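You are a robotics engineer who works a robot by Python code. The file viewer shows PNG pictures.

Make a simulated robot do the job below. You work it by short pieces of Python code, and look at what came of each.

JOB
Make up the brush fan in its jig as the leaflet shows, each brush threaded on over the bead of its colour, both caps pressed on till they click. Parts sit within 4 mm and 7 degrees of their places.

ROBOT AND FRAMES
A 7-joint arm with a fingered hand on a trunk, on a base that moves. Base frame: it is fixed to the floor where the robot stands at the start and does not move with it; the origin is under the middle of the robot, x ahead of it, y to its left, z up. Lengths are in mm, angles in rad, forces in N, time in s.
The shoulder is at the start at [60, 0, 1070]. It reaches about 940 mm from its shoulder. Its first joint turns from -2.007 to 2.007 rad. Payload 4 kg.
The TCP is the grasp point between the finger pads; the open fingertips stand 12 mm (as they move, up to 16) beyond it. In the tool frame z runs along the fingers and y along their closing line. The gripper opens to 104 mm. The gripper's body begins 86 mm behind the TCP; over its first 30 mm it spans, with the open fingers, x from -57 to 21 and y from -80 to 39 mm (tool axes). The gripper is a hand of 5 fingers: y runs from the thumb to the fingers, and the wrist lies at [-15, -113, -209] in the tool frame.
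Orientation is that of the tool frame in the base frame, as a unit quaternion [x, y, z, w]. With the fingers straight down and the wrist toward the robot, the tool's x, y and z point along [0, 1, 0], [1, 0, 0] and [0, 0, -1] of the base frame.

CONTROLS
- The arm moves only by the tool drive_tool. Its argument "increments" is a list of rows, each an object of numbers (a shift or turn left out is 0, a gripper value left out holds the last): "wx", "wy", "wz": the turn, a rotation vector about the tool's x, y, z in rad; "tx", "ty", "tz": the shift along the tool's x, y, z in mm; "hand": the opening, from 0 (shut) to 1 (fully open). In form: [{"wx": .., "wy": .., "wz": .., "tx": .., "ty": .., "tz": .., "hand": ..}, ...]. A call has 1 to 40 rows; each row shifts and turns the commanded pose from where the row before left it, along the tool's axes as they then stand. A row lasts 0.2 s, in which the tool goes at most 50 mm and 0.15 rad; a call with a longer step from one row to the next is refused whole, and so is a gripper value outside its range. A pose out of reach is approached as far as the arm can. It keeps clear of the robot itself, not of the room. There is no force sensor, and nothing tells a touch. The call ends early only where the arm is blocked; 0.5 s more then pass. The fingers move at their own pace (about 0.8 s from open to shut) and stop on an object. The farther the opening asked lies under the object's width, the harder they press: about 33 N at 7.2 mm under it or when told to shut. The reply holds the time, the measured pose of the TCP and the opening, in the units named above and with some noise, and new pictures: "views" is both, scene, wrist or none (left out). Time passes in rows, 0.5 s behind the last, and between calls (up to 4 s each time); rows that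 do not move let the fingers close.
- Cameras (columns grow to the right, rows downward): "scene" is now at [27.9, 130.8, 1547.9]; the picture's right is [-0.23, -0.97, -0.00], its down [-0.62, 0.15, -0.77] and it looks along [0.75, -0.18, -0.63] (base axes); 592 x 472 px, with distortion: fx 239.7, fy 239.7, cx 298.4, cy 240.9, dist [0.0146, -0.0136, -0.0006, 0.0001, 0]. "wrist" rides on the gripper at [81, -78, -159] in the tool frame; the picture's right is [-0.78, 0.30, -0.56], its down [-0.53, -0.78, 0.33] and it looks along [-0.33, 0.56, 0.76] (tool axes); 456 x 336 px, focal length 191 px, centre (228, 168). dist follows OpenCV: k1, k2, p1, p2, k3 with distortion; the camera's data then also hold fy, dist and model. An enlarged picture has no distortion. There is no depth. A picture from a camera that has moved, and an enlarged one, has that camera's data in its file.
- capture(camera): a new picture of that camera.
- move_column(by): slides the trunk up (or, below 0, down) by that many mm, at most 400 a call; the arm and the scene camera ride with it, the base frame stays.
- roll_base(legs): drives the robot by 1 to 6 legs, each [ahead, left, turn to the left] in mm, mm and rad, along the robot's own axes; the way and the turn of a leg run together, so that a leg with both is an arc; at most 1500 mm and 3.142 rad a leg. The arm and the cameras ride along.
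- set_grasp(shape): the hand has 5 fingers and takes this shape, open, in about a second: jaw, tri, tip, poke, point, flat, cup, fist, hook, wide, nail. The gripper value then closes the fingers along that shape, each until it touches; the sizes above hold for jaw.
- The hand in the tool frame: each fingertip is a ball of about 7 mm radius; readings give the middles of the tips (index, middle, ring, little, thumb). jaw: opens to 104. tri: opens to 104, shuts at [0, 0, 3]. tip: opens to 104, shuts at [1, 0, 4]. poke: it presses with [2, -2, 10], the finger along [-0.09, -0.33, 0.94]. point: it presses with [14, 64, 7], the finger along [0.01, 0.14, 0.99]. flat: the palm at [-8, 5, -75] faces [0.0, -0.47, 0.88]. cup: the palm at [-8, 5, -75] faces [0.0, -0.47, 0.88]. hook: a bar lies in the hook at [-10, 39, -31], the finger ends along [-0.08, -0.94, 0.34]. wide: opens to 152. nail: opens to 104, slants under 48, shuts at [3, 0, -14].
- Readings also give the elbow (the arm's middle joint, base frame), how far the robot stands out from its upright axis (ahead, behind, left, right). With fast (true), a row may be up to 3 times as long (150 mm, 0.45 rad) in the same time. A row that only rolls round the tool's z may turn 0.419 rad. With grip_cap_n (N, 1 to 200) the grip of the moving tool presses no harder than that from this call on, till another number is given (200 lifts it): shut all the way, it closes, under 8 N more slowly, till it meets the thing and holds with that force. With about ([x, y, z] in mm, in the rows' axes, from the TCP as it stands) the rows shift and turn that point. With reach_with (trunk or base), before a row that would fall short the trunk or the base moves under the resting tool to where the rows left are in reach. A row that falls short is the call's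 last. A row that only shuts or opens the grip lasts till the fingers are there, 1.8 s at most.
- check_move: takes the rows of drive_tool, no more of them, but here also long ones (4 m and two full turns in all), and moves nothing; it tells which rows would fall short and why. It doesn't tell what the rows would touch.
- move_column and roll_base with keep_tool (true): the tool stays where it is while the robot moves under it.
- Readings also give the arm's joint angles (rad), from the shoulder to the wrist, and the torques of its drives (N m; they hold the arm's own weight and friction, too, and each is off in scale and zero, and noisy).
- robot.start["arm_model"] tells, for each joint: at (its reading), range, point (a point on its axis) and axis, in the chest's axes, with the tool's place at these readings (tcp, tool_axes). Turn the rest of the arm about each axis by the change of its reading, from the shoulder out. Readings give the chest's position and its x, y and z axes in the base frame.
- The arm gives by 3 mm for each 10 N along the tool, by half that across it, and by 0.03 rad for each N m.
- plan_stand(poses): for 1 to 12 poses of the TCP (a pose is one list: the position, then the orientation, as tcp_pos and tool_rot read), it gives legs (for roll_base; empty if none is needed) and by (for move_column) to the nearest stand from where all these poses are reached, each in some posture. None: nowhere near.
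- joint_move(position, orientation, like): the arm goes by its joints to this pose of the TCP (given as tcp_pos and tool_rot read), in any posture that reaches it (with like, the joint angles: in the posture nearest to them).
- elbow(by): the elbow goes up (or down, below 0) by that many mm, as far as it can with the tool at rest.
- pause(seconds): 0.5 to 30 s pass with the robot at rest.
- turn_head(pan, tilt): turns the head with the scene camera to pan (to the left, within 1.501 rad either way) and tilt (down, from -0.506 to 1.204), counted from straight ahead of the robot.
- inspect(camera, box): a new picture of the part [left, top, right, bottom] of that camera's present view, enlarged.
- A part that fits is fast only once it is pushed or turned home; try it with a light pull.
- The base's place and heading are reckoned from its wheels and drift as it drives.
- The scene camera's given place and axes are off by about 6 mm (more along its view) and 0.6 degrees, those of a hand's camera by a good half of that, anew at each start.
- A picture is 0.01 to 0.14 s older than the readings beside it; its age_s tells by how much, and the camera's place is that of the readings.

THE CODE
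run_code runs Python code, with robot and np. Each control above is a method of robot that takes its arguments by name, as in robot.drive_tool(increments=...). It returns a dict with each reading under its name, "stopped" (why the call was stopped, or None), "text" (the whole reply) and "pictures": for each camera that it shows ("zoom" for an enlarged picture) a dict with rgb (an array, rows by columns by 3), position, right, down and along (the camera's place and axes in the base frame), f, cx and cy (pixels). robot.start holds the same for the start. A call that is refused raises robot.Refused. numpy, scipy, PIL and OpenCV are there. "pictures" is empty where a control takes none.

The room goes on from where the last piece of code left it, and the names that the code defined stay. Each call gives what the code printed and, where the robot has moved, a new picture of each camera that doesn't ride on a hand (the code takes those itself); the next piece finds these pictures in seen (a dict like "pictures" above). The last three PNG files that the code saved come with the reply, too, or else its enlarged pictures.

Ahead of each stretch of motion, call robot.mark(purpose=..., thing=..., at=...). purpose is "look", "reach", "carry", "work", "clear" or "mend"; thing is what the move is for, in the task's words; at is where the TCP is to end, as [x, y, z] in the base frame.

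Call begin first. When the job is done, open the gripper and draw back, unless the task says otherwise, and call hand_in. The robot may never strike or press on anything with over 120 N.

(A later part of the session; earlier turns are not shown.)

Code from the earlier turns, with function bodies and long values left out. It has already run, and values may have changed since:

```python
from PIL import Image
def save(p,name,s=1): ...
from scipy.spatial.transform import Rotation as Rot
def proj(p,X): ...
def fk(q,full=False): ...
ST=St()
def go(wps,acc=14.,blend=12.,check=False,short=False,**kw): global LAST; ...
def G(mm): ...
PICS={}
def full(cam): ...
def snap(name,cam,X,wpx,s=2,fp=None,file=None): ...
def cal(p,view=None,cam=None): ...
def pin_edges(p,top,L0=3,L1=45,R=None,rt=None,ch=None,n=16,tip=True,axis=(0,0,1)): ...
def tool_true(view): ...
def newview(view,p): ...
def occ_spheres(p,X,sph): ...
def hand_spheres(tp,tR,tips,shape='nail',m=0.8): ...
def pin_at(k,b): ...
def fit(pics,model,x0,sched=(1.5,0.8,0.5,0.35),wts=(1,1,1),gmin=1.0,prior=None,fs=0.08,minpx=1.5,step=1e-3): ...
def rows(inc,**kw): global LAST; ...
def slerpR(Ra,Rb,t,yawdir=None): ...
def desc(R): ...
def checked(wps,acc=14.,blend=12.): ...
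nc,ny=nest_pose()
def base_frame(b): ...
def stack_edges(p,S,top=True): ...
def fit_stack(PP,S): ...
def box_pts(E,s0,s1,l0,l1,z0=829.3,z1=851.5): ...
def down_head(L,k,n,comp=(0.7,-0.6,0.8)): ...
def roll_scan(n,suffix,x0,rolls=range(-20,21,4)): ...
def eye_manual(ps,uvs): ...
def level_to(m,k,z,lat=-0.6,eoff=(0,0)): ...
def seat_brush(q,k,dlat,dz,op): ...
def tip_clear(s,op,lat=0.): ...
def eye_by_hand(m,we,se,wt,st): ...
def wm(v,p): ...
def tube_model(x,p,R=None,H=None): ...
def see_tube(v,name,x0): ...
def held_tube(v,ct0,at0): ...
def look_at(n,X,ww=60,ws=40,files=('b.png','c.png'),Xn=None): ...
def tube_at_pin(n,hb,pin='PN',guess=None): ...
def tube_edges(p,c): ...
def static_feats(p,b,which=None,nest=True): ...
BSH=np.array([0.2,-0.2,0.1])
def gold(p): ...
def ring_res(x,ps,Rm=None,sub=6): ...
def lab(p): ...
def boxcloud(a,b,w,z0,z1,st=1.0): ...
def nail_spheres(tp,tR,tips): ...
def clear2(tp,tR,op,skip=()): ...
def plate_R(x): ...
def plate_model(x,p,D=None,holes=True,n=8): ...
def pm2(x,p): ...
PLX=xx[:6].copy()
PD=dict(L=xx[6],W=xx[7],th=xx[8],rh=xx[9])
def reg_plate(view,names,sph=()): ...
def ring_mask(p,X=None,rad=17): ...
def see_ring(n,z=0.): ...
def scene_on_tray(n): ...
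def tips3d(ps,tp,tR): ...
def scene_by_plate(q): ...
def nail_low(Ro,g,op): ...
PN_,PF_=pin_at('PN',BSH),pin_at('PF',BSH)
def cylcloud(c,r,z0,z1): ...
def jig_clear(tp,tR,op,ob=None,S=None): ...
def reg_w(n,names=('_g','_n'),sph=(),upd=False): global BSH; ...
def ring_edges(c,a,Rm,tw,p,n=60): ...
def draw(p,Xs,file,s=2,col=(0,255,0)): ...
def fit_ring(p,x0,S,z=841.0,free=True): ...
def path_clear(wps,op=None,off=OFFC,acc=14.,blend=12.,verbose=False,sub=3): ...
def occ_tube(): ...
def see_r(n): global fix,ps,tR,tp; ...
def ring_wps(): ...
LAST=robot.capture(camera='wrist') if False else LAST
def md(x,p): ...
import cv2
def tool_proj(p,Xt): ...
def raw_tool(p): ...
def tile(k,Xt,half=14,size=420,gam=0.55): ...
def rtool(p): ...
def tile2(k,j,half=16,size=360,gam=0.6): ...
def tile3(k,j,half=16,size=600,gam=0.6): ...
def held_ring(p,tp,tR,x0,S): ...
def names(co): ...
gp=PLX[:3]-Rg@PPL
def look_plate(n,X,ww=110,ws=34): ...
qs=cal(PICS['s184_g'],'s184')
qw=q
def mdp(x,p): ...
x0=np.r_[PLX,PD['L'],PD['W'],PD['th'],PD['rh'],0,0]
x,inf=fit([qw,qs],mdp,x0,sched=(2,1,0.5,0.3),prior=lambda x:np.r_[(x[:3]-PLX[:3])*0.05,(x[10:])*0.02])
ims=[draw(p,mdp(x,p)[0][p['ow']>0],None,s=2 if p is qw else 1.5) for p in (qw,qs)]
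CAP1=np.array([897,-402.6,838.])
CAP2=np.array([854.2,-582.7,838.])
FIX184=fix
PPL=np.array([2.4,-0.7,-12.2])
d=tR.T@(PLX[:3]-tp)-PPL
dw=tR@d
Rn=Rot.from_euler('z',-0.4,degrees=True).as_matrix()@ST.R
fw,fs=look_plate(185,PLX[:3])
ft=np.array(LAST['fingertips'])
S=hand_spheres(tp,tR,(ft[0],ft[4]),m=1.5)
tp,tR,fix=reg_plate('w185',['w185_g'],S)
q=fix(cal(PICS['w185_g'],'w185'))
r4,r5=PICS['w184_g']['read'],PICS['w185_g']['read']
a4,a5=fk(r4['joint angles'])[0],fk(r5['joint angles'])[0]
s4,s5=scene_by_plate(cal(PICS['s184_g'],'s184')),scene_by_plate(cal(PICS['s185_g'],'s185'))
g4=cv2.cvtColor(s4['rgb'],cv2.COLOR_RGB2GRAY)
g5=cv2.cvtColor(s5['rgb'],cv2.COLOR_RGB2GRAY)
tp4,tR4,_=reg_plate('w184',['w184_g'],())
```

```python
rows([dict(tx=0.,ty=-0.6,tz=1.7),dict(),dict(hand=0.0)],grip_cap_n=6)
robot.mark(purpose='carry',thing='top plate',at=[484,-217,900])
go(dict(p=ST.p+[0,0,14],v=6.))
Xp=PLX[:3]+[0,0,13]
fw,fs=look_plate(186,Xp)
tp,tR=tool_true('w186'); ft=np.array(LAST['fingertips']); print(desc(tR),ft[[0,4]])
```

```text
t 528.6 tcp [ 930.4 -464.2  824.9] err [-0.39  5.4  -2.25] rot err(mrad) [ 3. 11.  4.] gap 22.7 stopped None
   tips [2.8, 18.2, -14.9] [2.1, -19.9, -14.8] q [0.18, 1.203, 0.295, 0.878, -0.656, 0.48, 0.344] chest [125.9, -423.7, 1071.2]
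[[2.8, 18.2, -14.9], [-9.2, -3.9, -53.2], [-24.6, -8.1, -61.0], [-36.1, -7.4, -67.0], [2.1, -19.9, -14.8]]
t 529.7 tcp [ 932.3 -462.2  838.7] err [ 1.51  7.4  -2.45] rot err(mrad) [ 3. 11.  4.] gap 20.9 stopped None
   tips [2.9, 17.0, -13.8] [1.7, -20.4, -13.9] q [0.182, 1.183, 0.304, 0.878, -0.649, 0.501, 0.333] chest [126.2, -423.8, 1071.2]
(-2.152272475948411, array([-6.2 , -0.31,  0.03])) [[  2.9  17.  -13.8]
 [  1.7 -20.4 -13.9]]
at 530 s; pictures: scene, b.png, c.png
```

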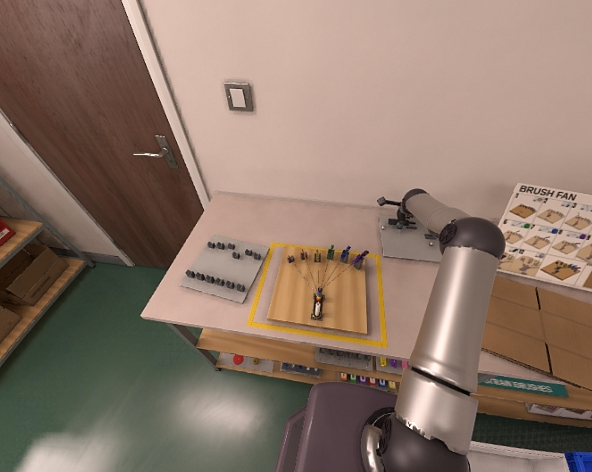

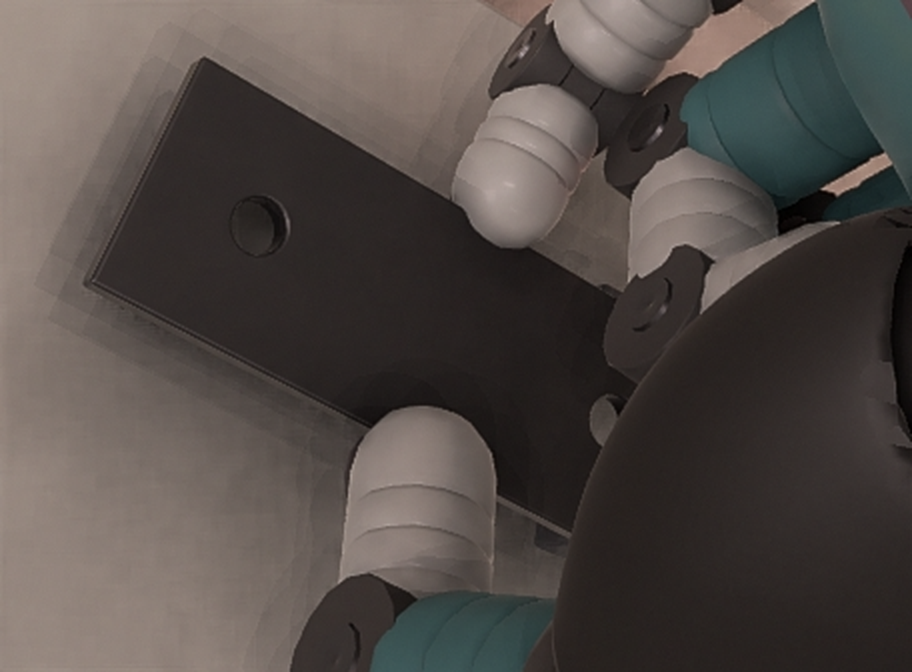

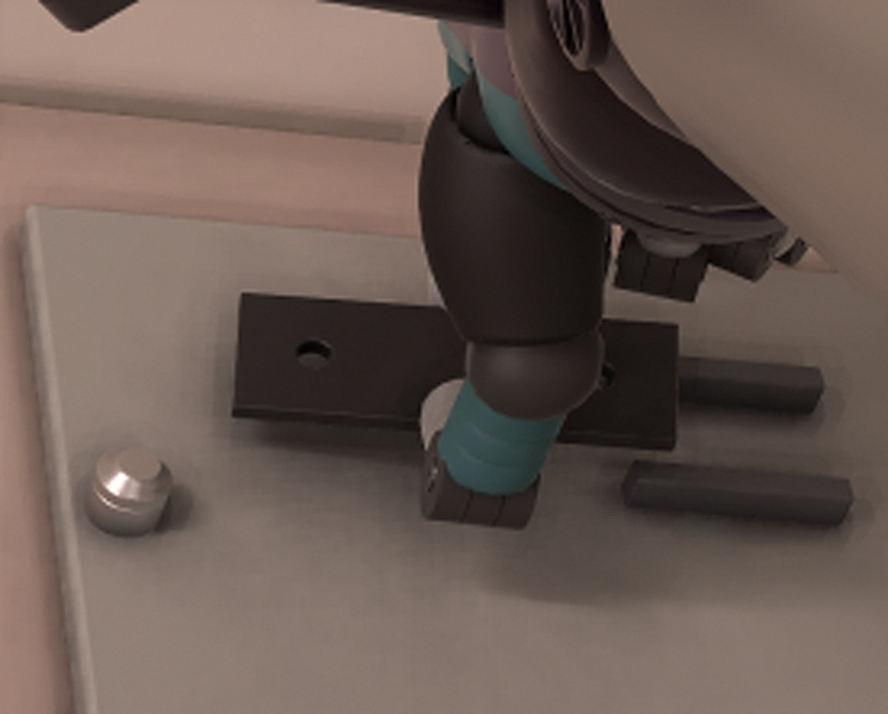

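```python
PD.update(L=77.45,W=27.5,th=3.8,rh=3.13)
def occ_hand(tp,tR,ft,m=1.5): return hand_spheres(tp,tR,(ft[0],ft[4]),m=m)+[(tp+tR@np.array(c_),r_) for c_,r_ in (([-2,-33,-75],24),([-5,-38,-90],28))]
def tool_plate(xt,tp,tR):
    R_=tR@np.diag([1,-1,-1.])@Rot.from_euler('ZYX',xt[3:6]).as_matrix(); return np.r_[tp+tR@xt[:3],Rot.from_matrix(R_).as_euler('ZYX')]
def fit_held_plate(ps_,tp,tR,xt0,S,sched=(2.5,1.2,0.6,0.35),free_scene=0.05,file='a.png'):
    def md(x,p):
        X,T,w=plate_model(tool_plate(x[:6],tp,tR),p)
        if p.get('cam')!='wrist': X=X+x[6]*p['right']+x[7]*p['down']
        return X,T,w*p['ow']
    for p in ps_: p['gmin']=0.5; p['ow']=np.ones(104); p['ow']=1.0*~occ_spheres(p,md(np.r_[xt0,0,0],p)[0],S)
    x,inf=fit(ps_,md,np.r_[xt0,0,0],sched=sched,prior=lambda x:np.r_[(x[:3]-xt0[:3])*0.02,x[6:]*free_scene])
    print('plate in tool',x[:3].round(2),'yaw,pitch,roll',np.degrees(x[3:6]).round(1),'scene shift',x[6:].round(2),inf['per'])
    ims=[draw(p,md(x,p)[0][p['ow']>0],None,s=2 if p.get('cam')=='wrist' else 1.42) for p in ps_]; h_=min(i.shape[0] for i in ims)
    Image.fromarray((255*(np.hstack([i[:h_] for i in ims])/255.)**0.6).astype(np.uint8)).save(file); return x[:6],inf
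qw=cal(PICS['w186_g'],'w186'); qs=cal(PICS['s186_g'],'s186'); S=occ_hand(tp,tR,ft)
best=None
for ro in (-15,-8,0,8,15):
    xt,inf=fit_held_plate([qw,qs],tp,tR,np.array([2.5,-1,-12.5,0,0,np.radians(ro)]),S)
    if best is None or inf['score']>best[1]: best=(xt,inf['score'])
xt,inf=fit_held_plate([qw,qs],tp,tR,best[0],S,sched=(0.8,0.4,0.3))
```

```text
plate in tool [ 2.62  0.34 -9.26] yaw,pitch,roll [ 1.5  2.5 -9.2] scene shift [-0.43 -1.06] [(42, 104), (60, 104)]
plate in tool [ 2.62  0.33 -9.27] yaw,pitch,roll [ 1.5  2.5 -9.2] scene shift [-0.44 -1.06] [(42, 104), (60, 104)]
plate in tool [ 2.62  0.32 -9.29] yaw,pitch,roll [ 1.5  2.5 -9.1] scene shift [-0.44 -1.06] [(39, 104), (61, 104)]
plate in tool [ 2.7   0.22 -9.52] yaw,pitch,roll [ 1.6  2.3 -8.6] scene shift [-0.39 -0.96] [(42, 104), (64, 104)]
plate in tool [  3.7   -0.64 -11.54] yaw,pitch,roll [ 2.6 -0.3 -3.5] scene shift [ 0.46 -0.27] [(42, 104), (39, 104)]
plate in tool [ 2.61  0.35 -9.25] yaw,pitch,roll [ 1.6  2.4 -9.2] scene shift [-0.42 -0.95] [(40, 104), (59, 104)]
at 530 s; pictures: a.png
```

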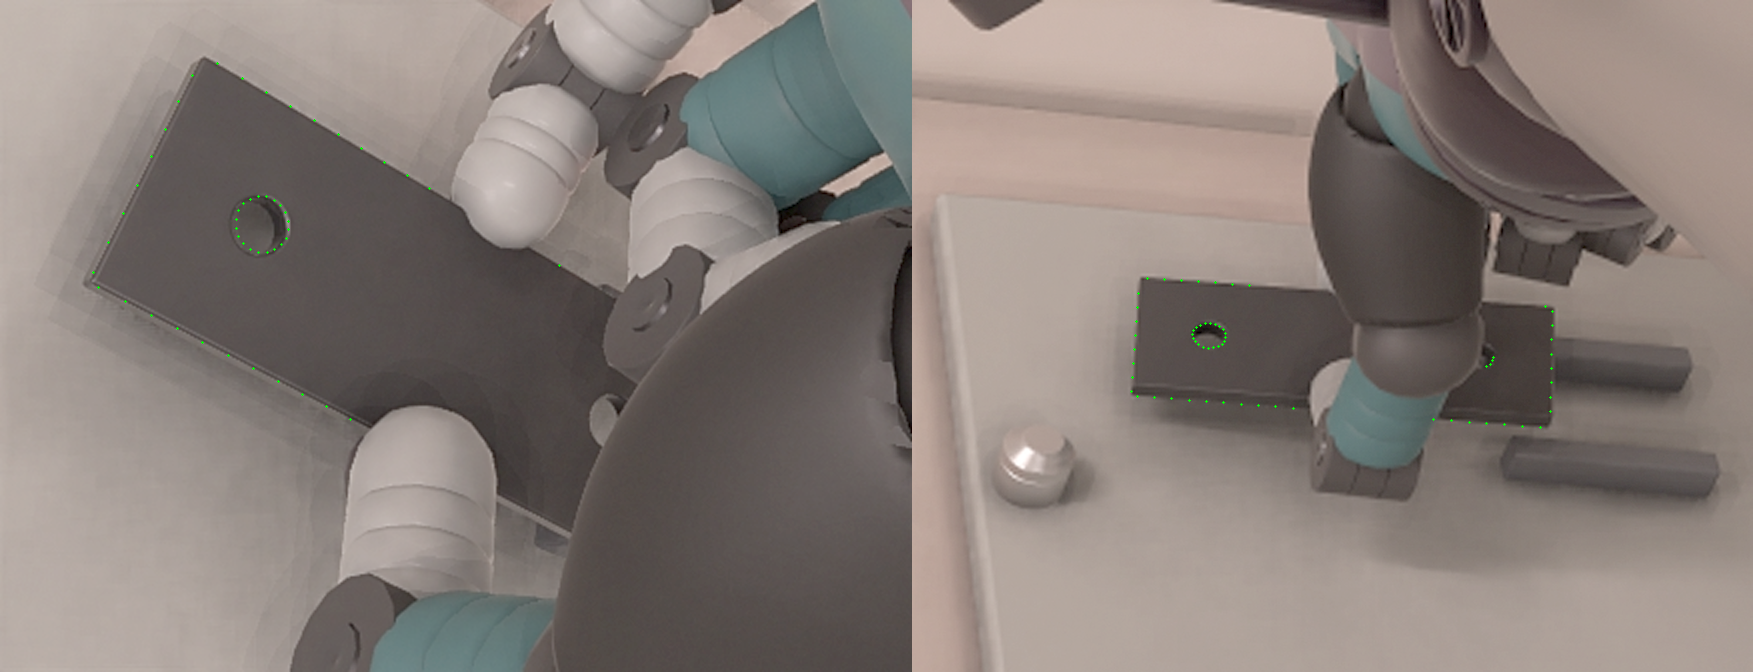

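```python
def poly_occ(p,polys,s):
    m=np.zeros(p['rgb'].shape[:2],np.uint8)
    for P_ in polys: cv2.fillPoly(m,[np.round(np.array(P_)/s).astype(np.int32)],1)
    return m
def in_occ(p,X):
    u=np.round(np.atleast_2d(proj(p,X))).astype(int); m=p['occ']; okk=(u[:,0]>=0)&(u[:,1]>=0)&(u[:,0]<m.shape[1])&(u[:,1]<m.shape[0]); o=np.ones(len(u),bool); o[okk]=m[u[okk,1],u[okk,0]]>0; return o
qw['occ']=poly_occ(qw,[[(445,190),(470,245),(520,258),(570,235),(600,130),(500,80)],[(598,300),(600,370),(635,385),(600,440),(565,530),(545,672),(912,672),(912,0),(620,100)],[(340,470),(365,415),(420,398),(480,415),(505,480),(505,672),(300,672)]],2)
qs['occ']=poly_occ(qs,[[(420,0),(415,300),(462,345),(412,400),(415,530),(545,535),(565,420),(610,385),(612,300),(888,330),(888,0)]],1.5)
def plate_model2(x,p,n=8):
    # chamfered box: silhouette of the convex outline, and both holes' top rims
    D=PD; c=np.array(x[:3]); Rm=plate_R(x); ex,ey,ez=Rm.T; o=np.array(p['position']); Xs=[];Ts=[]; ch=D.get('ch',0.4)
    for nx,hl,tx,ht,mm in [(ex,D['L']/2,ey,D['W']/2,n),(-ex,D['L']/2,-ey,D['W']/2,n),(ey,D['W']/2,-ex,D['L']/2,n*4),(-ey,D['W']/2,ex,D['L']/2,n*4)]:
        prof=np.array([[hl-ch,0],[hl,-ch],[hl,-D['th']+ch],[hl-ch,-D['th']]]); oo=np.array([(o-c)@nx,(o-c)@ez]); ang=np.arctan2(prof[:,0]-oo[0],oo[1]-prof[:,1]); a_,b_=prof[np.argmax(ang)]
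        t=np.linspace(-1,1,mm)*(ht-1.5); Xs.append(c+nx*a_+ez*b_+np.outer(t,tx)); Ts.append(np.tile(tx,(mm,1)))
    for sg in (1,-1):
        cc=c+ex*25*sg; d=o-cc; d=d-ez*(d@ez); d/=np.linalg.norm(d); e=np.cross(ez,d); t=np.linspace(-1.0,1.0,10)
        Xs.append(cc+D['rh']*(np.outer(np.cos(t),d)+np.outer(np.sin(t),e))-ez*D.get('hc',0.2)); Ts.append(np.outer(-np.sin(t),d)+np.outer(np.cos(t),e))
        Xs.append(cc-ez*(D['th']-D.get('hc',0.2))+D['rh']*(-np.outer(np.cos(t*0.9),d)+np.outer(np.sin(t*0.9),e))); Ts.append(np.outer(np.sin(t*0.9),d)+np.outer(np.cos(t*0.9),e))
    X=np.vstack(Xs); return X,np.vstack(Ts),np.ones(len(X))
# calibrate the model's sizes on the resting plate (views 184)
q4=FIX184(cal(PICS['w184_g'],'w184')); q4['occ']=poly_occ(q4,[[(430,520),(470,465),(520,442),(580,460),(605,520),(600,672),(420,672)]],2); s4=cal(PICS['s184_g'],'s184'); s4['occ']=poly_occ(s4,[[(455,0),(455,480),(580,485),(590,400),(625,340),(660,290),(660,0)]],1.5)
PD0=dict(PD)
def mdc(x,p):
    PD.update(L=x[6],W=x[7],th=x[8],rh=x[9],ch=0.5,hc=x[12]); X,T,w=plate_model2(x[:6],p)
    if p.get('cam')!='wrist': X=X+x[10]*p['right']+x[11]*p['down']
    return X,T,w*p['ow']
x0=np.r_[PLX,78,28,4,3.1,0,0,0.2]
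for p in (q4,s4): p['gmin']=0.5; p['ow']=1.; p['ow']=1.0*~in_occ(p,mdc(x0,p)[0])
x,inf=fit([q4,s4],mdc,x0,sched=(1,0.5,0.3),prior=lambda x:np.r_[(x[:3]-PLX[:3])*0.05,x[10:12]*0.02,(x[12]-0.2)*0.2]); mdc(x,q4); print(x.round(2),inf['per'],inf['med'],PD)
def fit_held_plate(ps_,tp,tR,xt0,sched=(1.5,0.8,0.5,0.3),free_scene=0.05,file='a.png'):
    def md(x,p):
        X,T,w=plate_model2(tool_plate(x[:6],tp,tR),p)
        if p.get('cam')!='wrist': X=X+x[6]*p['right']+x[7]*p['down']
        return X,T,w*p['ow']
    for p in ps_: p['gmin']=0.5; p['ow']=1.; p['ow']=1.0*~in_occ(p,md(np.r_[xt0,0,0],p)[0])
    x,inf=fit(ps_,md,np.r_[xt0,0,0],sched=sched,prior=lambda x:np.r_[(x[:3]-xt0[:3])*0.02,x[6:]*free_scene])
    print('plate in tool',x[:3].round(2),'yaw,pitch,roll',np.degrees(x[3:6]).round(1),'scene shift',x[6:].round(2),inf['per'],round(inf['med'],3))
    ims=[draw(p,md(x,p)[0][p['ow']>0],None,s=2 if p.get('cam')=='wrist' else 1.42) for p in ps_]; h_=min(i.shape[0] for i in ims)
    Image.fromarray((255*(np.hstack([i[:h_] for i in ims])/255.)**0.6).astype(np.uint8)).save(file); return x[:6],inf
xt,inf=fit_held_plate([qw,qs],tp,tR,np.array([3.2,-0.5,-10.7,0.03,0.03,-0.16]))
```

```text
[ 930.57 -459.83  837.37    1.53    0.11   -0.01   77.64   27.66    4.21    3.27   -0.02    0.      0.14] [(102, 120), (83, 120)] 0.044899757783428126 {'L': np.float64(77.63964242897482), 'W': np.float64(27.662425870413344), 'th': np.float64(4.2136206788101935), 'rh': np.float64(3.267590495149948), 'ch': 0.5, 'hc': np.float64(0.13505052202472148)}
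plate in tool [ 2.54  0.33 -9.37] yaw,pitch,roll [  1.5   2.5 -10. ] scene shift [-0.41 -1.08] [(61, 120), (75, 120)] 0.045
at 530 s; pictures: a.png
```

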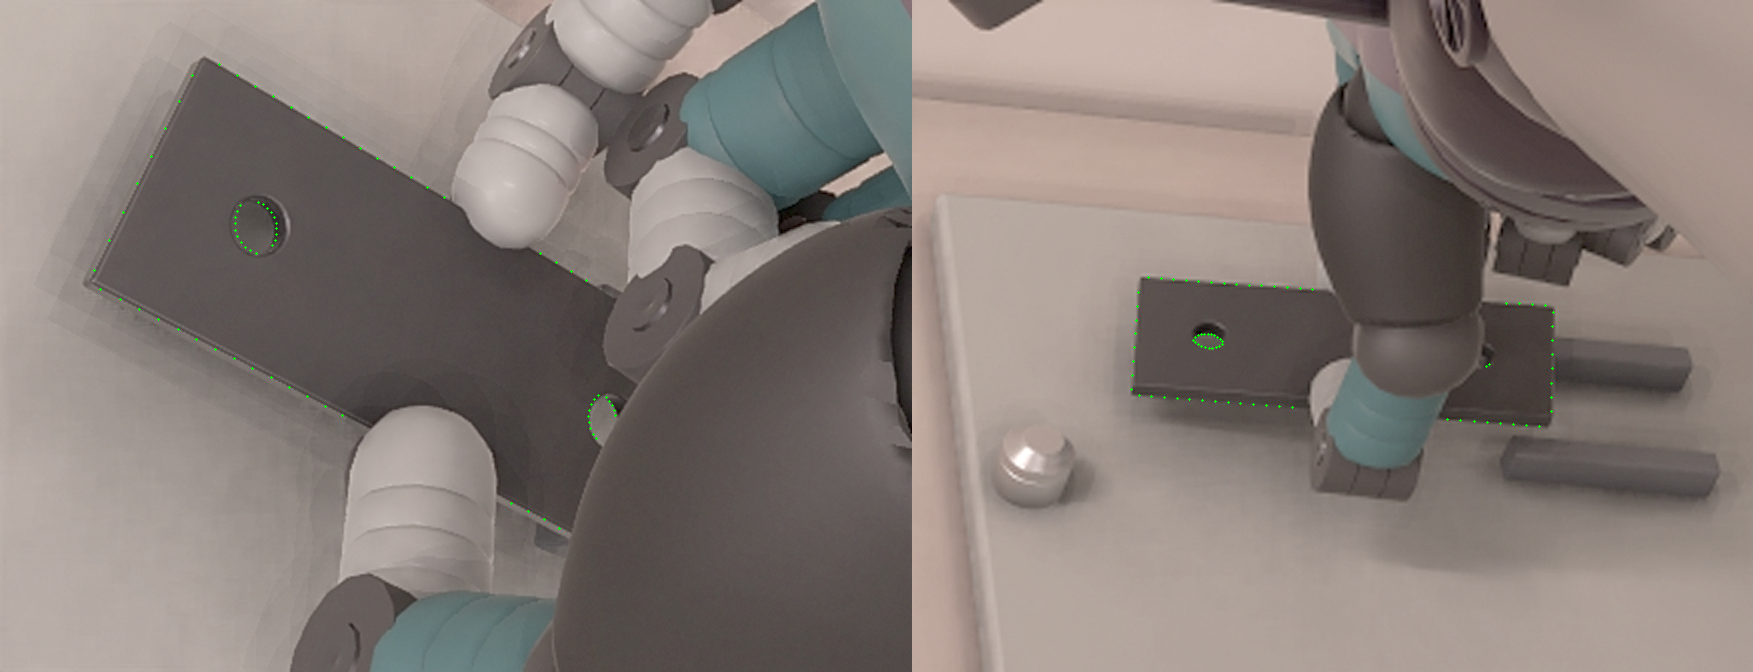

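```python
robot.mark(purpose='mend',thing='top plate held askew',at=[round(float(v),1) for v in gp+[0,-1,-2.5]])
p0=ST.p.copy()
go([dict(p=p0+[0,-1.2,-10.5],v=5.)])
go([dict(p=p0+[0,-1.2,-11.5],hand=G(33),v=0.5),dict(p=p0+[0,-1.0,-17.0],v=3.)],blend=0.3)
fw,fs=look_plate(187,PLX[:3])
tp,tR=tool_true('w187'); ft=np.array(LAST['fingertips']); print(desc(tR),ft[[0,4]],tp-ST.p)
```

```text
t 530.7 tcp [ 931.  -463.7  828.4] err [ 0.21  7.1  -2.25] rot err(mrad) [ 3. 11.  4.] gap 20.9 stopped None
   tips [2.9, 17.0, -13.8] [1.7, -20.4, -13.9] q [0.18, 1.199, 0.295, 0.878, -0.651, 0.485, 0.339] chest [126.2, -423.7, 1071.2]
t 535.3 tcp [ 931.6 -464.7  822.7] err [ 0.81  5.9  -1.45] rot err(mrad) [6. 8. 7.] gap 33.4 stopped None
   tips [2.5, 23.2, -13.8] [1.8, -25.4, -15.1] q [0.176, 1.208, 0.288, 0.876, -0.651, 0.473, 0.346] chest [126.1, -423.8, 1071.3]
(-2.231609009594854, array([-6.23, -0.3 ,  0.03])) [[  2.5  23.2 -13.8]
 [  1.8 -25.4 -15.1]] [-0.05  6.35 -1.16]
at 535 s; pictures: scene, b.png, c.png
```

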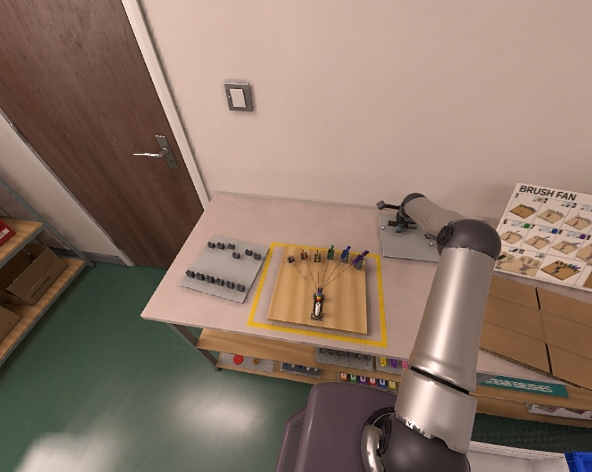

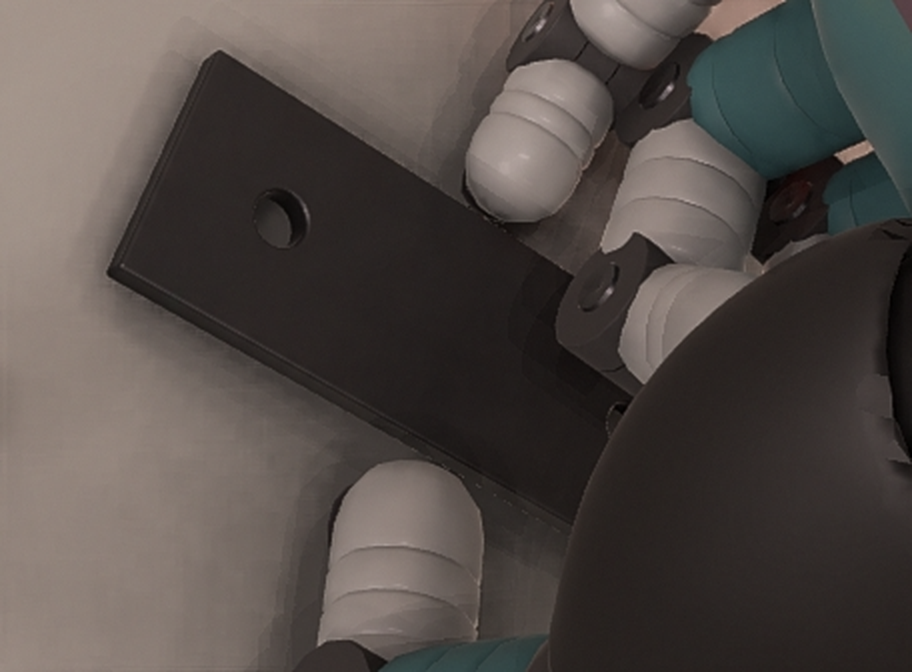

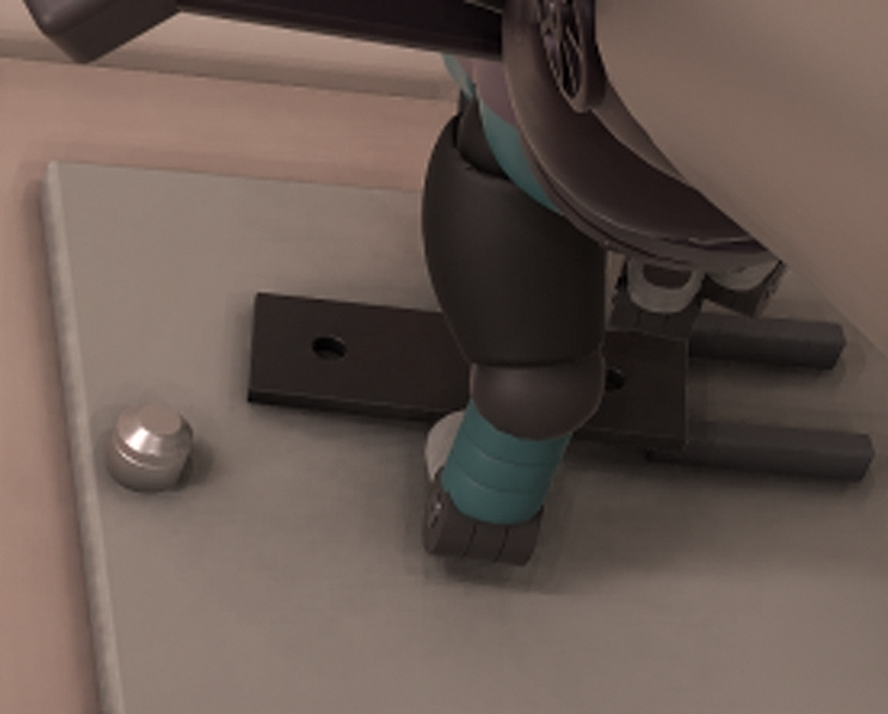

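```python
qw=cal(PICS['w187_g'],'w187'); qs=cal(PICS['s187_g'],'s187')
qw['occ']=poly_occ(qw,[[(455,150),(460,210),(510,240),(570,215),(620,100),(520,50)],[(550,290),(555,340),(630,395),(595,450),(560,530),(545,672),(912,672),(912,0),(620,100)],[(320,520),(360,465),(415,452),(470,475),(490,530),(490,672),(300,672)]],2)
qs['occ']=poly_occ(qs,[[(420,0),(420,310),(465,370),(420,430),(415,570),(545,570),(575,430),(610,390),(612,300),(700,345),(710,300),(888,330),(888,0)]],1.5)
xt,inf=fit_held_plate([qw,qs],tp,tR,np.array([2.4,0.3,-14,0.0,0.0,0]),sched=(2.5,1.2,0.6,0.3))
q5=cal(PICS['w185_g'],'w185'); s5=cal(PICS['s185_g'],'s185'); tp5,tR5=tool_true('w185')
q5['occ']=poly_occ(q5,[[(575,290),(585,340),(660,395),(615,460),(590,540),(575,672),(912,672),(912,0),(620,100)],[(345,520),(385,470),(440,460),(490,485),(515,540),(510,672),(300,672)]],2); s5['occ']=poly_occ(s5,[[(420,0),(420,310),(465,370),(420,420),(415,570),(545,570),(575,430),(612,390),(612,300),(700,325),(710,300),(888,330),(888,0)]],1.5)
_=fit_held_plate([q5,s5],tp5,tR5,np.array([2.6,-1.3,-10.8,0.0,0.0,0]),file='b.png')
```

```text
plate in tool [  2.71   0.3  -14.85] yaw,pitch,roll [ 1.2 -0.3 -0.7] scene shift [ 0.33 -0.29] [(69, 120), (73, 120)] 0.041
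plate in tool [  2.38  -1.42 -10.88] yaw,pitch,roll [-0.3  0.4 -0.5] scene shift [-0.59  0.17] [(78, 120), (68, 120)] 0.047
at 535 s; pictures: a.png, b.png
```

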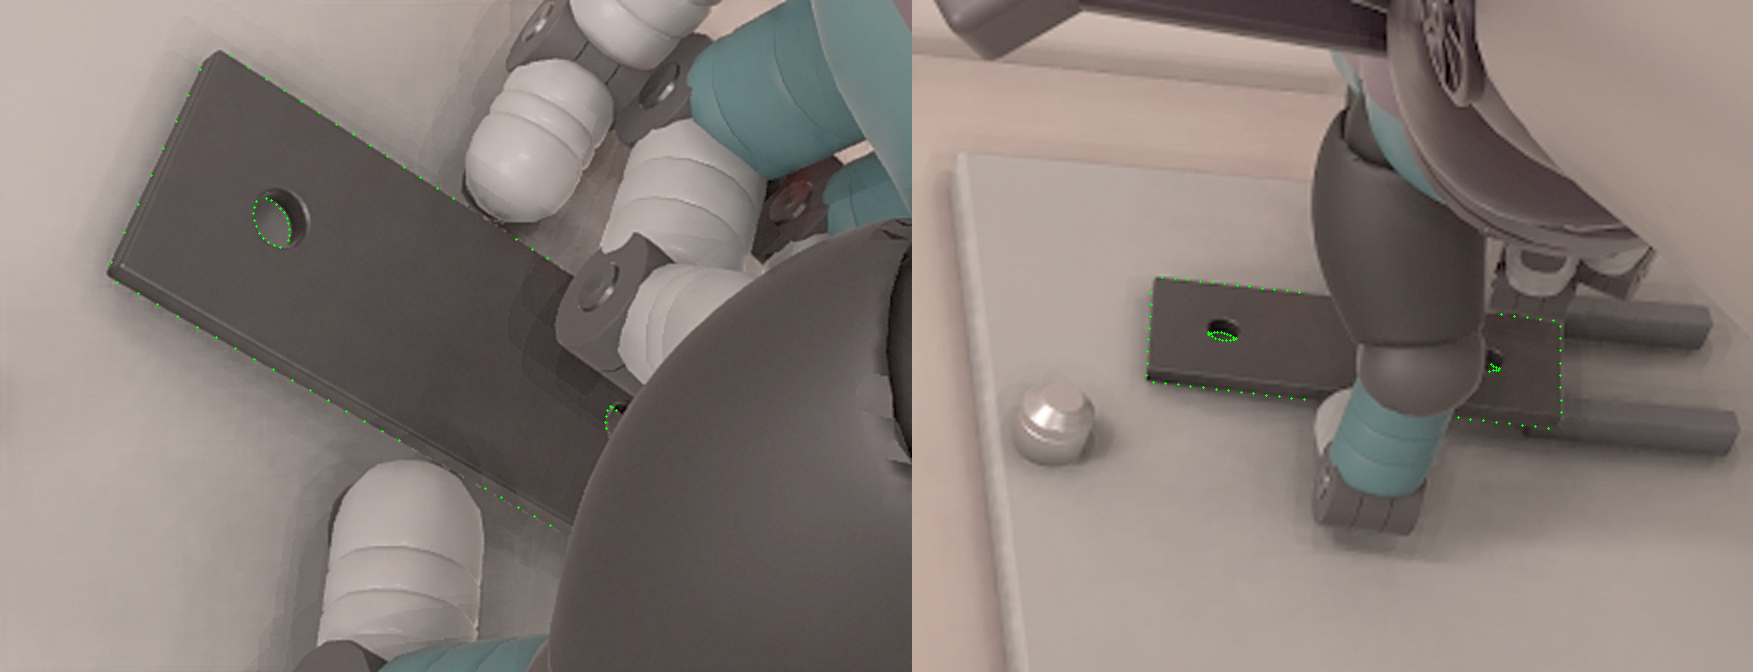

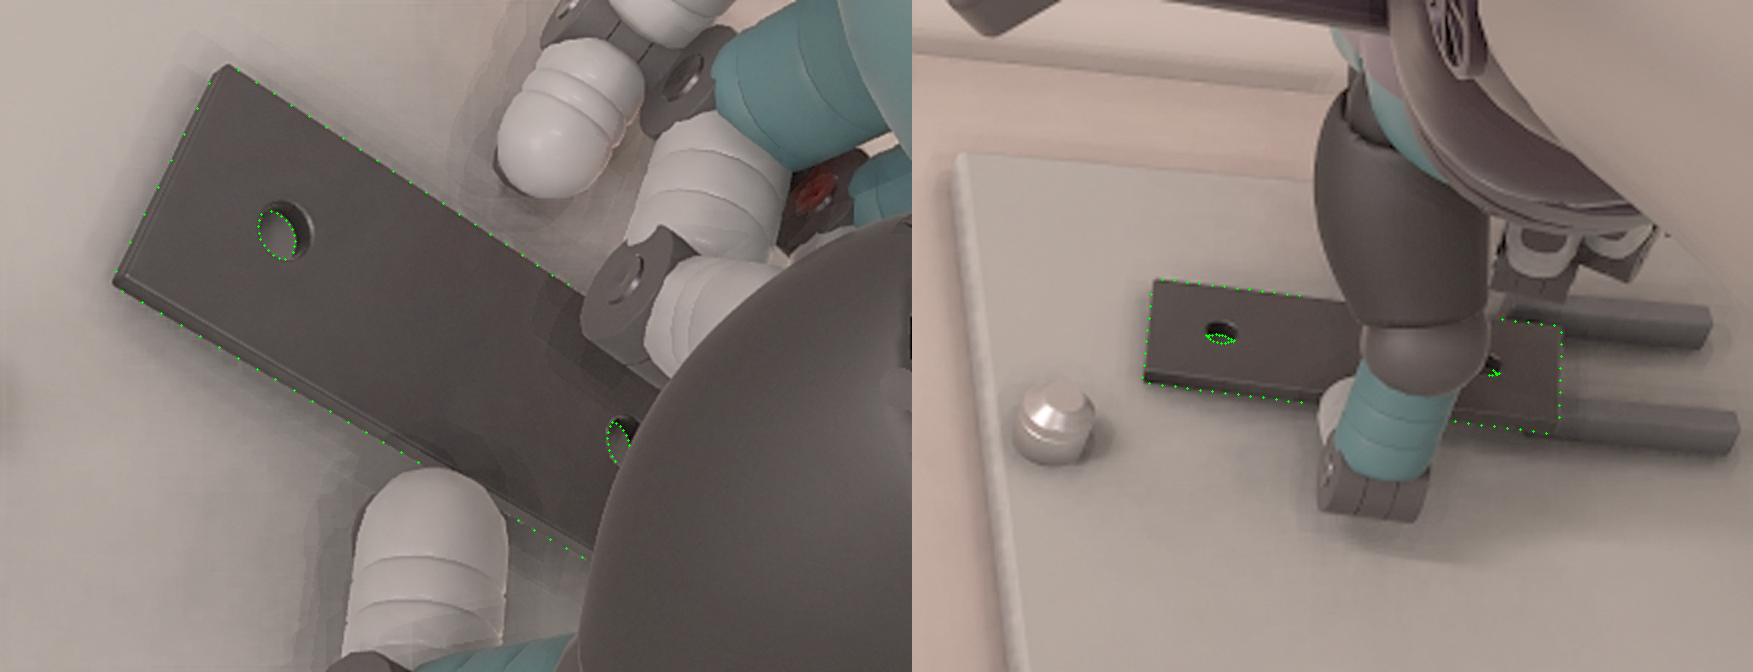

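```python
rows([dict(ty=0.8,tz=-0.7),dict(hand=0.0)],grip_cap_n=6)
robot.mark(purpose='carry',thing='top plate',at=[484,-217,900])
go(dict(p=ST.p+[0,0,16],v=6.))
fw,fs=look_plate(188,PLX[:3]+[0,0,14])
tp,tR=tool_true('w188'); ft=np.array(LAST['fingertips']); print(desc(tR),ft[[0,4]])
def occ_from(p,ref,polys,s):
    # the hand's outline, drawn once in picture ref of the wrist camera, carried over to picture p
    P2=[]
    for P_ in polys:
        U=np.array(P_)/s; d=np.stack([(U[:,0]-ref['cx'])/ref['f'],(U[:,1]-ref['cy'])/ref['f'],np.ones(len(U))],1)
        P2.append(d)
    return P2
qw=cal(PICS['w188_g'],'w188'); qs=cal(PICS['s188_g'],'s188')
qw['occ']=poly_occ(qw,[[(440,190),(465,255),(520,268),(575,240),(600,130),(500,80)],[(590,290),(595,375),(630,390),(595,440),(560,530),(540,672),(912,672),(912,0),(620,100)],[(335,470),(360,410),(420,390),(485,410),(510,480),(510,672),(300,672)]],2)
qs['occ']=poly_occ(qs,[[(420,0),(412,300),(460,345),(410,400),(412,535),(548,540),(568,420),(612,385),(615,310),(700,320),(888,330),(888,0)]],1.5)
xt,inf=fit_held_plate([qw,qs],tp,tR,np.array([2.6,-0.5,-13.5,0.02,0.0,0]),sched=(3,2,1.2,0.6,0.3))
```

```text
t 536.7 tcp [ 931.9 -464.6  822.4] err [ 0.32  5.96 -2.46] rot err(mrad) [ 6. 11.  7.] gap 23.8 stopped None
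   tips [2.8, 17.1, -14.0] [2.4, -19.7, -15.4] q [0.176, 1.211, 0.29, 0.871, -0.651, 0.476, 0.342] chest [126.0, -423.8, 1071.2]
[[2.8, 17.1, -14.0], [-9.4, -3.5, -54.0], [-24.7, -6.9, -61.3], [-36.1, -6.9, -67.1], [2.4, -19.7, -15.4]]
t 537.8 tcp [ 931.5 -463.9  836. ] err [-0.08  6.66 -4.86] rot err(mrad) [ 4. 10.  7.] gap 23.1 stopped None
   tips [2.9, 18.9, -13.4] [2.4, -19.7, -15.4] q [0.18, 1.185, 0.298, 0.878, -0.642, 0.497, 0.33] chest [126.2, -423.7, 1071.2]
(-2.207167219107623, array([-6.31, -0.23,  0.03])) [[  2.9  18.9 -13.4]
 [  2.4 -19.7 -15.4]]
plate in tool [  3.3    0.26 -14.96] yaw,pitch,roll [ 0.4 -0.2  0.6] scene shift [0.58 0.48] [(66, 120), (76, 120)] 0.042
at 538 s; pictures: scene, b.png, c.png, a.png
```

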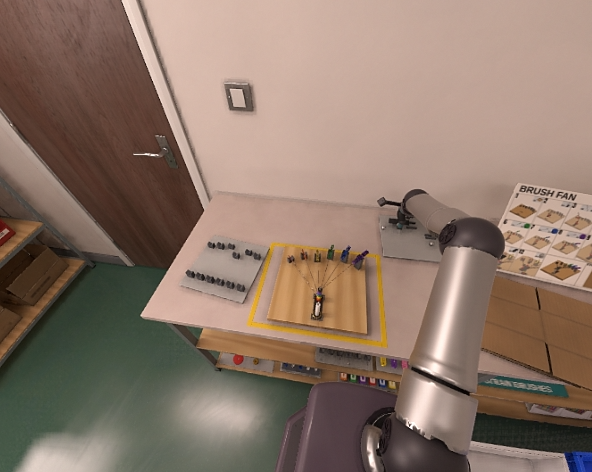

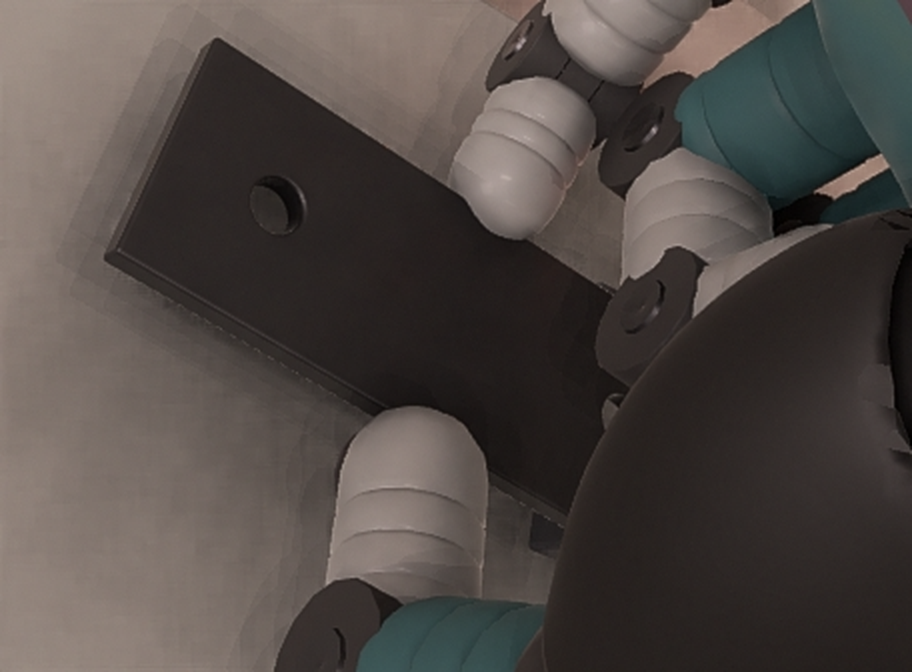

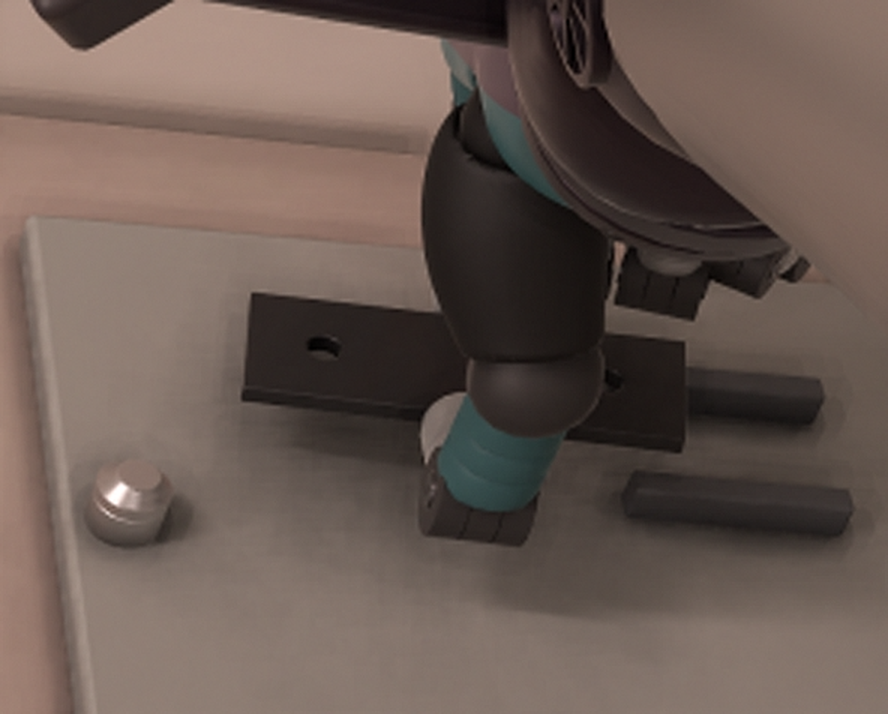

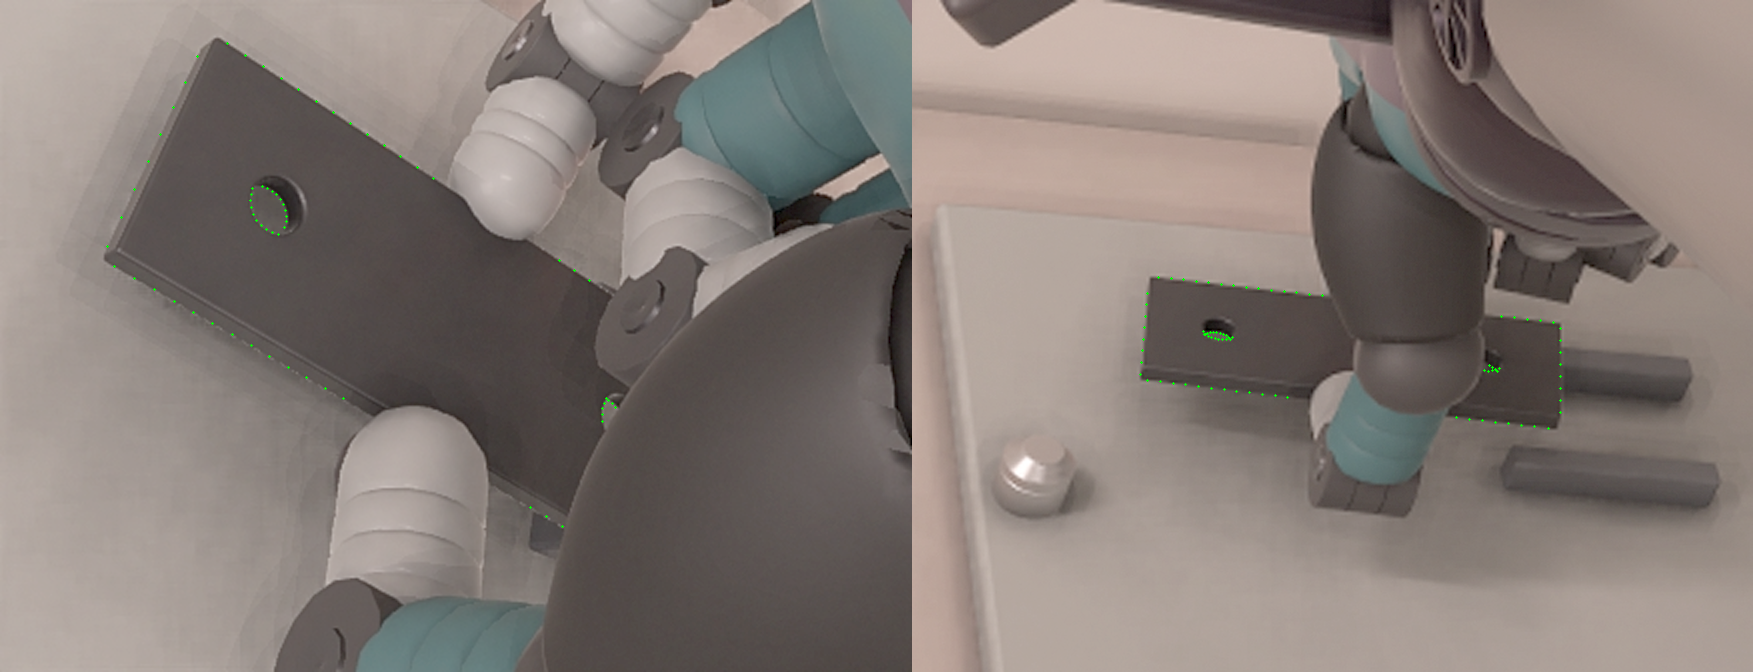

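```python
def plate_goal(xt,hover):
    Pf,Pn=pin_at('PF',BSH),pin_at('PN',BSH); hd=np.arctan2(*(Pn-Pf)[[1,0]])
    Rpl=Rot.from_euler('z',hd).as_matrix(); Rin=np.diag([1,-1,-1.])@Rot.from_euler('ZYX',xt[3:6]).as_matrix(); Rt=Rpl@Rin.T
    return (Pf+Pn)/2+[0,0,hover+PD['th']]-Rt@xt[:3],Rt
pt,Rj=plate_goal(xt,7); print(pt,desc(Rj))
pt=pt-np.array([-1,1.5,0.5]); R0=ST.R.copy(); p0=ST.p.copy(); mid=(p0+pt)/2
wps=[dict(p=p0+[0,0,20],v=18),dict(p=np.r_[(p0*0.92+pt*0.08)[:2],915],R=slerpR(R0,Rj,0.06),v=35),dict(p=np.r_[mid[:2],965],R=slerpR(R0,Rj,0.5),v=40),dict(p=pt+[16,-9,20],R=slerpR(R0,Rj,0.97),v=40),dict(p=pt,R=Rj,v=14)]
def look_pl(n,X):
    wv,sv='w%d'%n,'s%d'%n; fw=full('wrist'); fs=full('scene')
    a=snap(wv+'_g','wrist',X,110,fp=fw,file='b.png'); b=snap(sv+'_g','scene',X,60,fp=fs,file='c.png',s=1.5)
    snap(wv+'_n','wrist',nc+[0,0,25],130,fp=fw); snap(sv+'_n','scene',nc+[0,0,40],98,fp=fs); newview(wv,a); newview(sv,b)
if checked(wps,acc=10):
    go(wps,acc=10); look_pl(189,(PF_+PN_)/2+[0,0,5]); save(PICS['w189_n'],'a.png',2)
```

```text
[ 487.37 -217.07  917.09] (95.64404434289115, array([-0.17, -0.55,  0.  ]))
21 rows: every row is in reach
t 542.5 tcp [ 486.3 -216.   917.2] err [-2.07  2.57  0.61] rot err(mrad) [-2.  6.  8.] gap 23.0 stopped None
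   tips [2.9, 18.9, -13.4] [2.4, -19.7, -15.4] q [0.778, 0.953, 1.388, 2.101, -0.541, 0.62, -0.874] chest [123.8, -423.1, 1070.3]
at 542 s; pictures: scene, b.png, c.png, a.png
```

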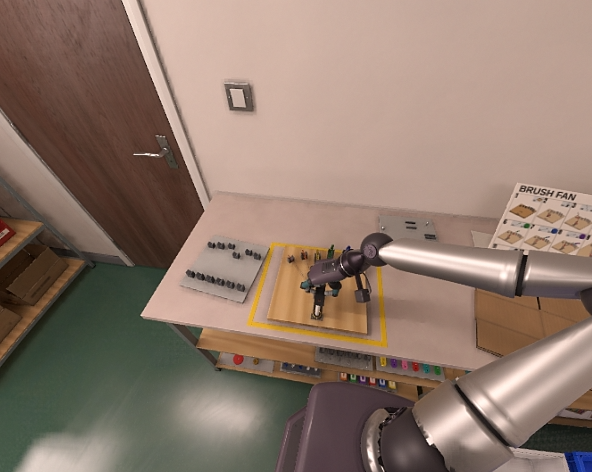

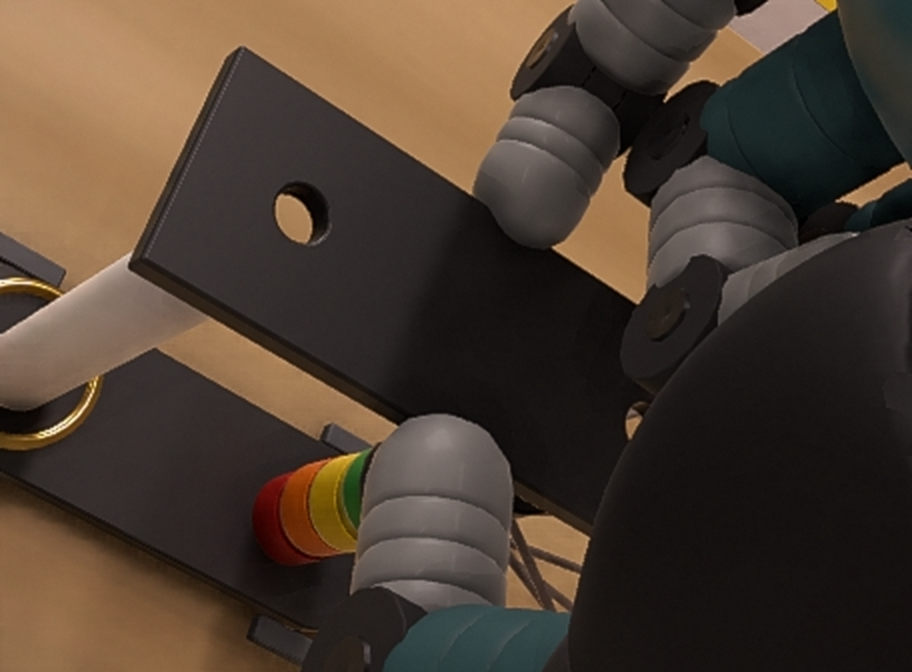

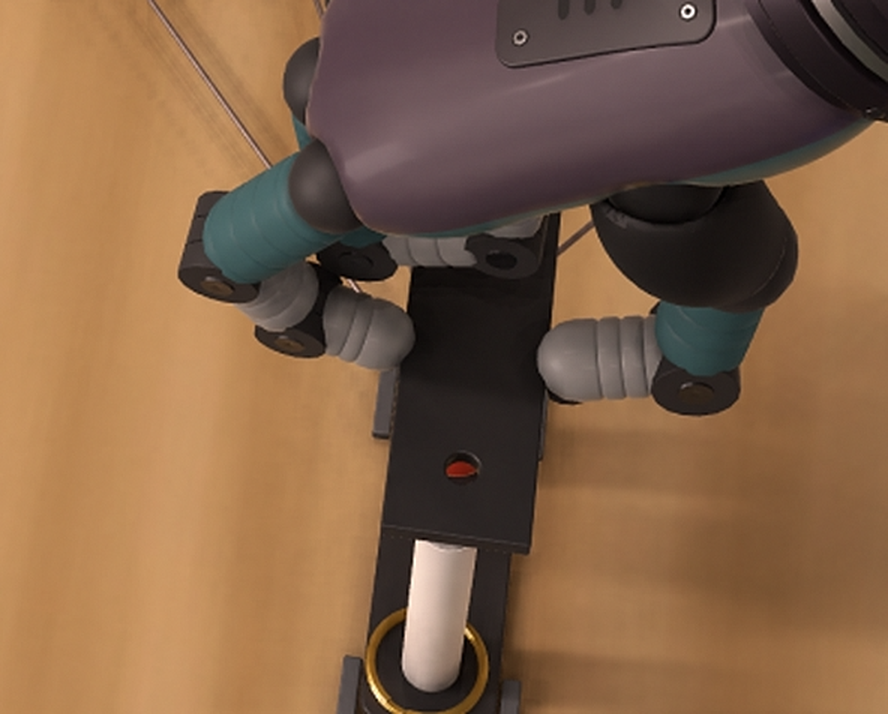

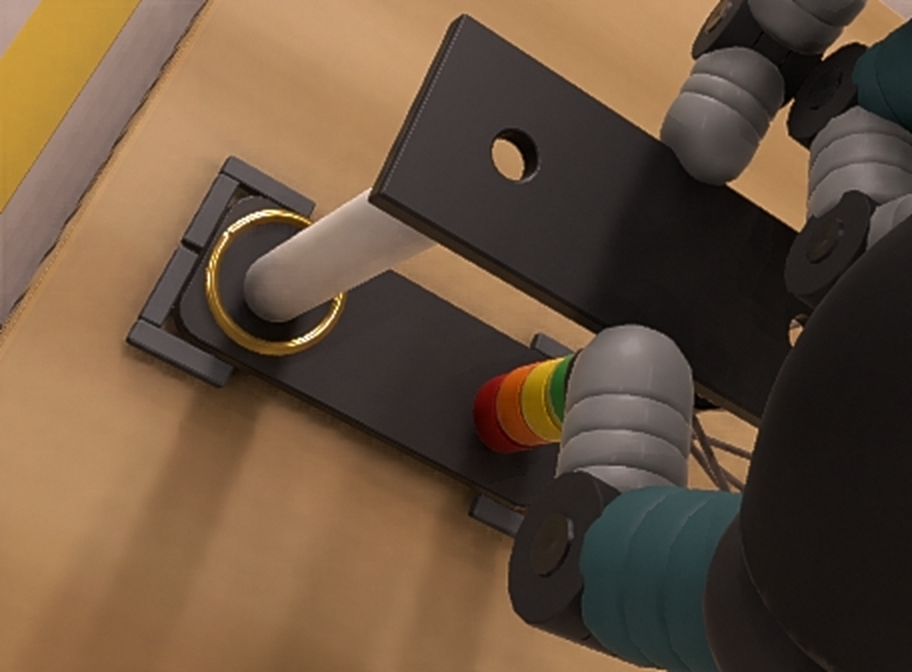

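```python
RINGC=np.array([458.52,-218.68,845.3])
def occ_plate(p,X,xp,m=0.8):
    c=np.array(xp[:3]); Rm=plate_R(xp); o=(np.array(p['position'])-c)@Rm; Q=(X-c)@Rm; out=np.zeros(len(X),bool)
    for z_ in (0,-PD['th']):
        t=(z_-o[2])/(Q[:,2]-o[2]); H_=o+(Q-o)*t[:,None]; out|=(t>0)&(t<0.999)&(np.abs(H_[:,0])<PD['L']/2+m)&(np.abs(H_[:,1])<PD['W']/2+m)
    return out
def stat2(p,b):
    X,T=static_feats(p,b); c,_=base_frame(b); X2,T2_=ring_edges(RINGC,[0,0,1],11.65,1.08,p,30); return np.vstack([X,X2]),np.vstack([T,T2_])
# the free view of the jig from the scene camera
newview('s184n',PICS['s184_n']); q=cal(PICS['s184_n'],'s184n'); q['gmin']=0.5
def md(d,p): X,T=stat2(p,BSH); return X+d[0]*p['right']+d[1]*p['down'],T
d,inf=fit([q],md,[0,0.],sched=(2,1,0.5,0.3)); print(d,inf['per'],inf['med']); q['position']=q['position']-d[0]*q['right']-d[1]*q['down']; Q184=q
for k_,P0 in (('PN',PN_),('PF',PF_)):
    x,inf=fit([q],lambda x,p:pin_edges(p,np.r_[x,P0[2]],L0=3,L1=8.5,n=10),P0[:2],sched=(0.8,0.5,0.3),gmin=0.5); print(k_,x-P0[:2],x-pin_at(k_,BSH)[:2],inf['per'])
draw(q,stat2(q,BSH)[0],'a.png',s=2); print(BSH)
```

```text
[0.17 0.14] [(254, 328)] 0.0842517117304821
PN [-0.02  0.05] [-0.02  0.05] [(27, 34)]
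PF [-0.18  0.09] [-0.18  0.09] [(31, 34)]
[0.03 0.13 0.07]
at 542 s; pictures: a.png
```

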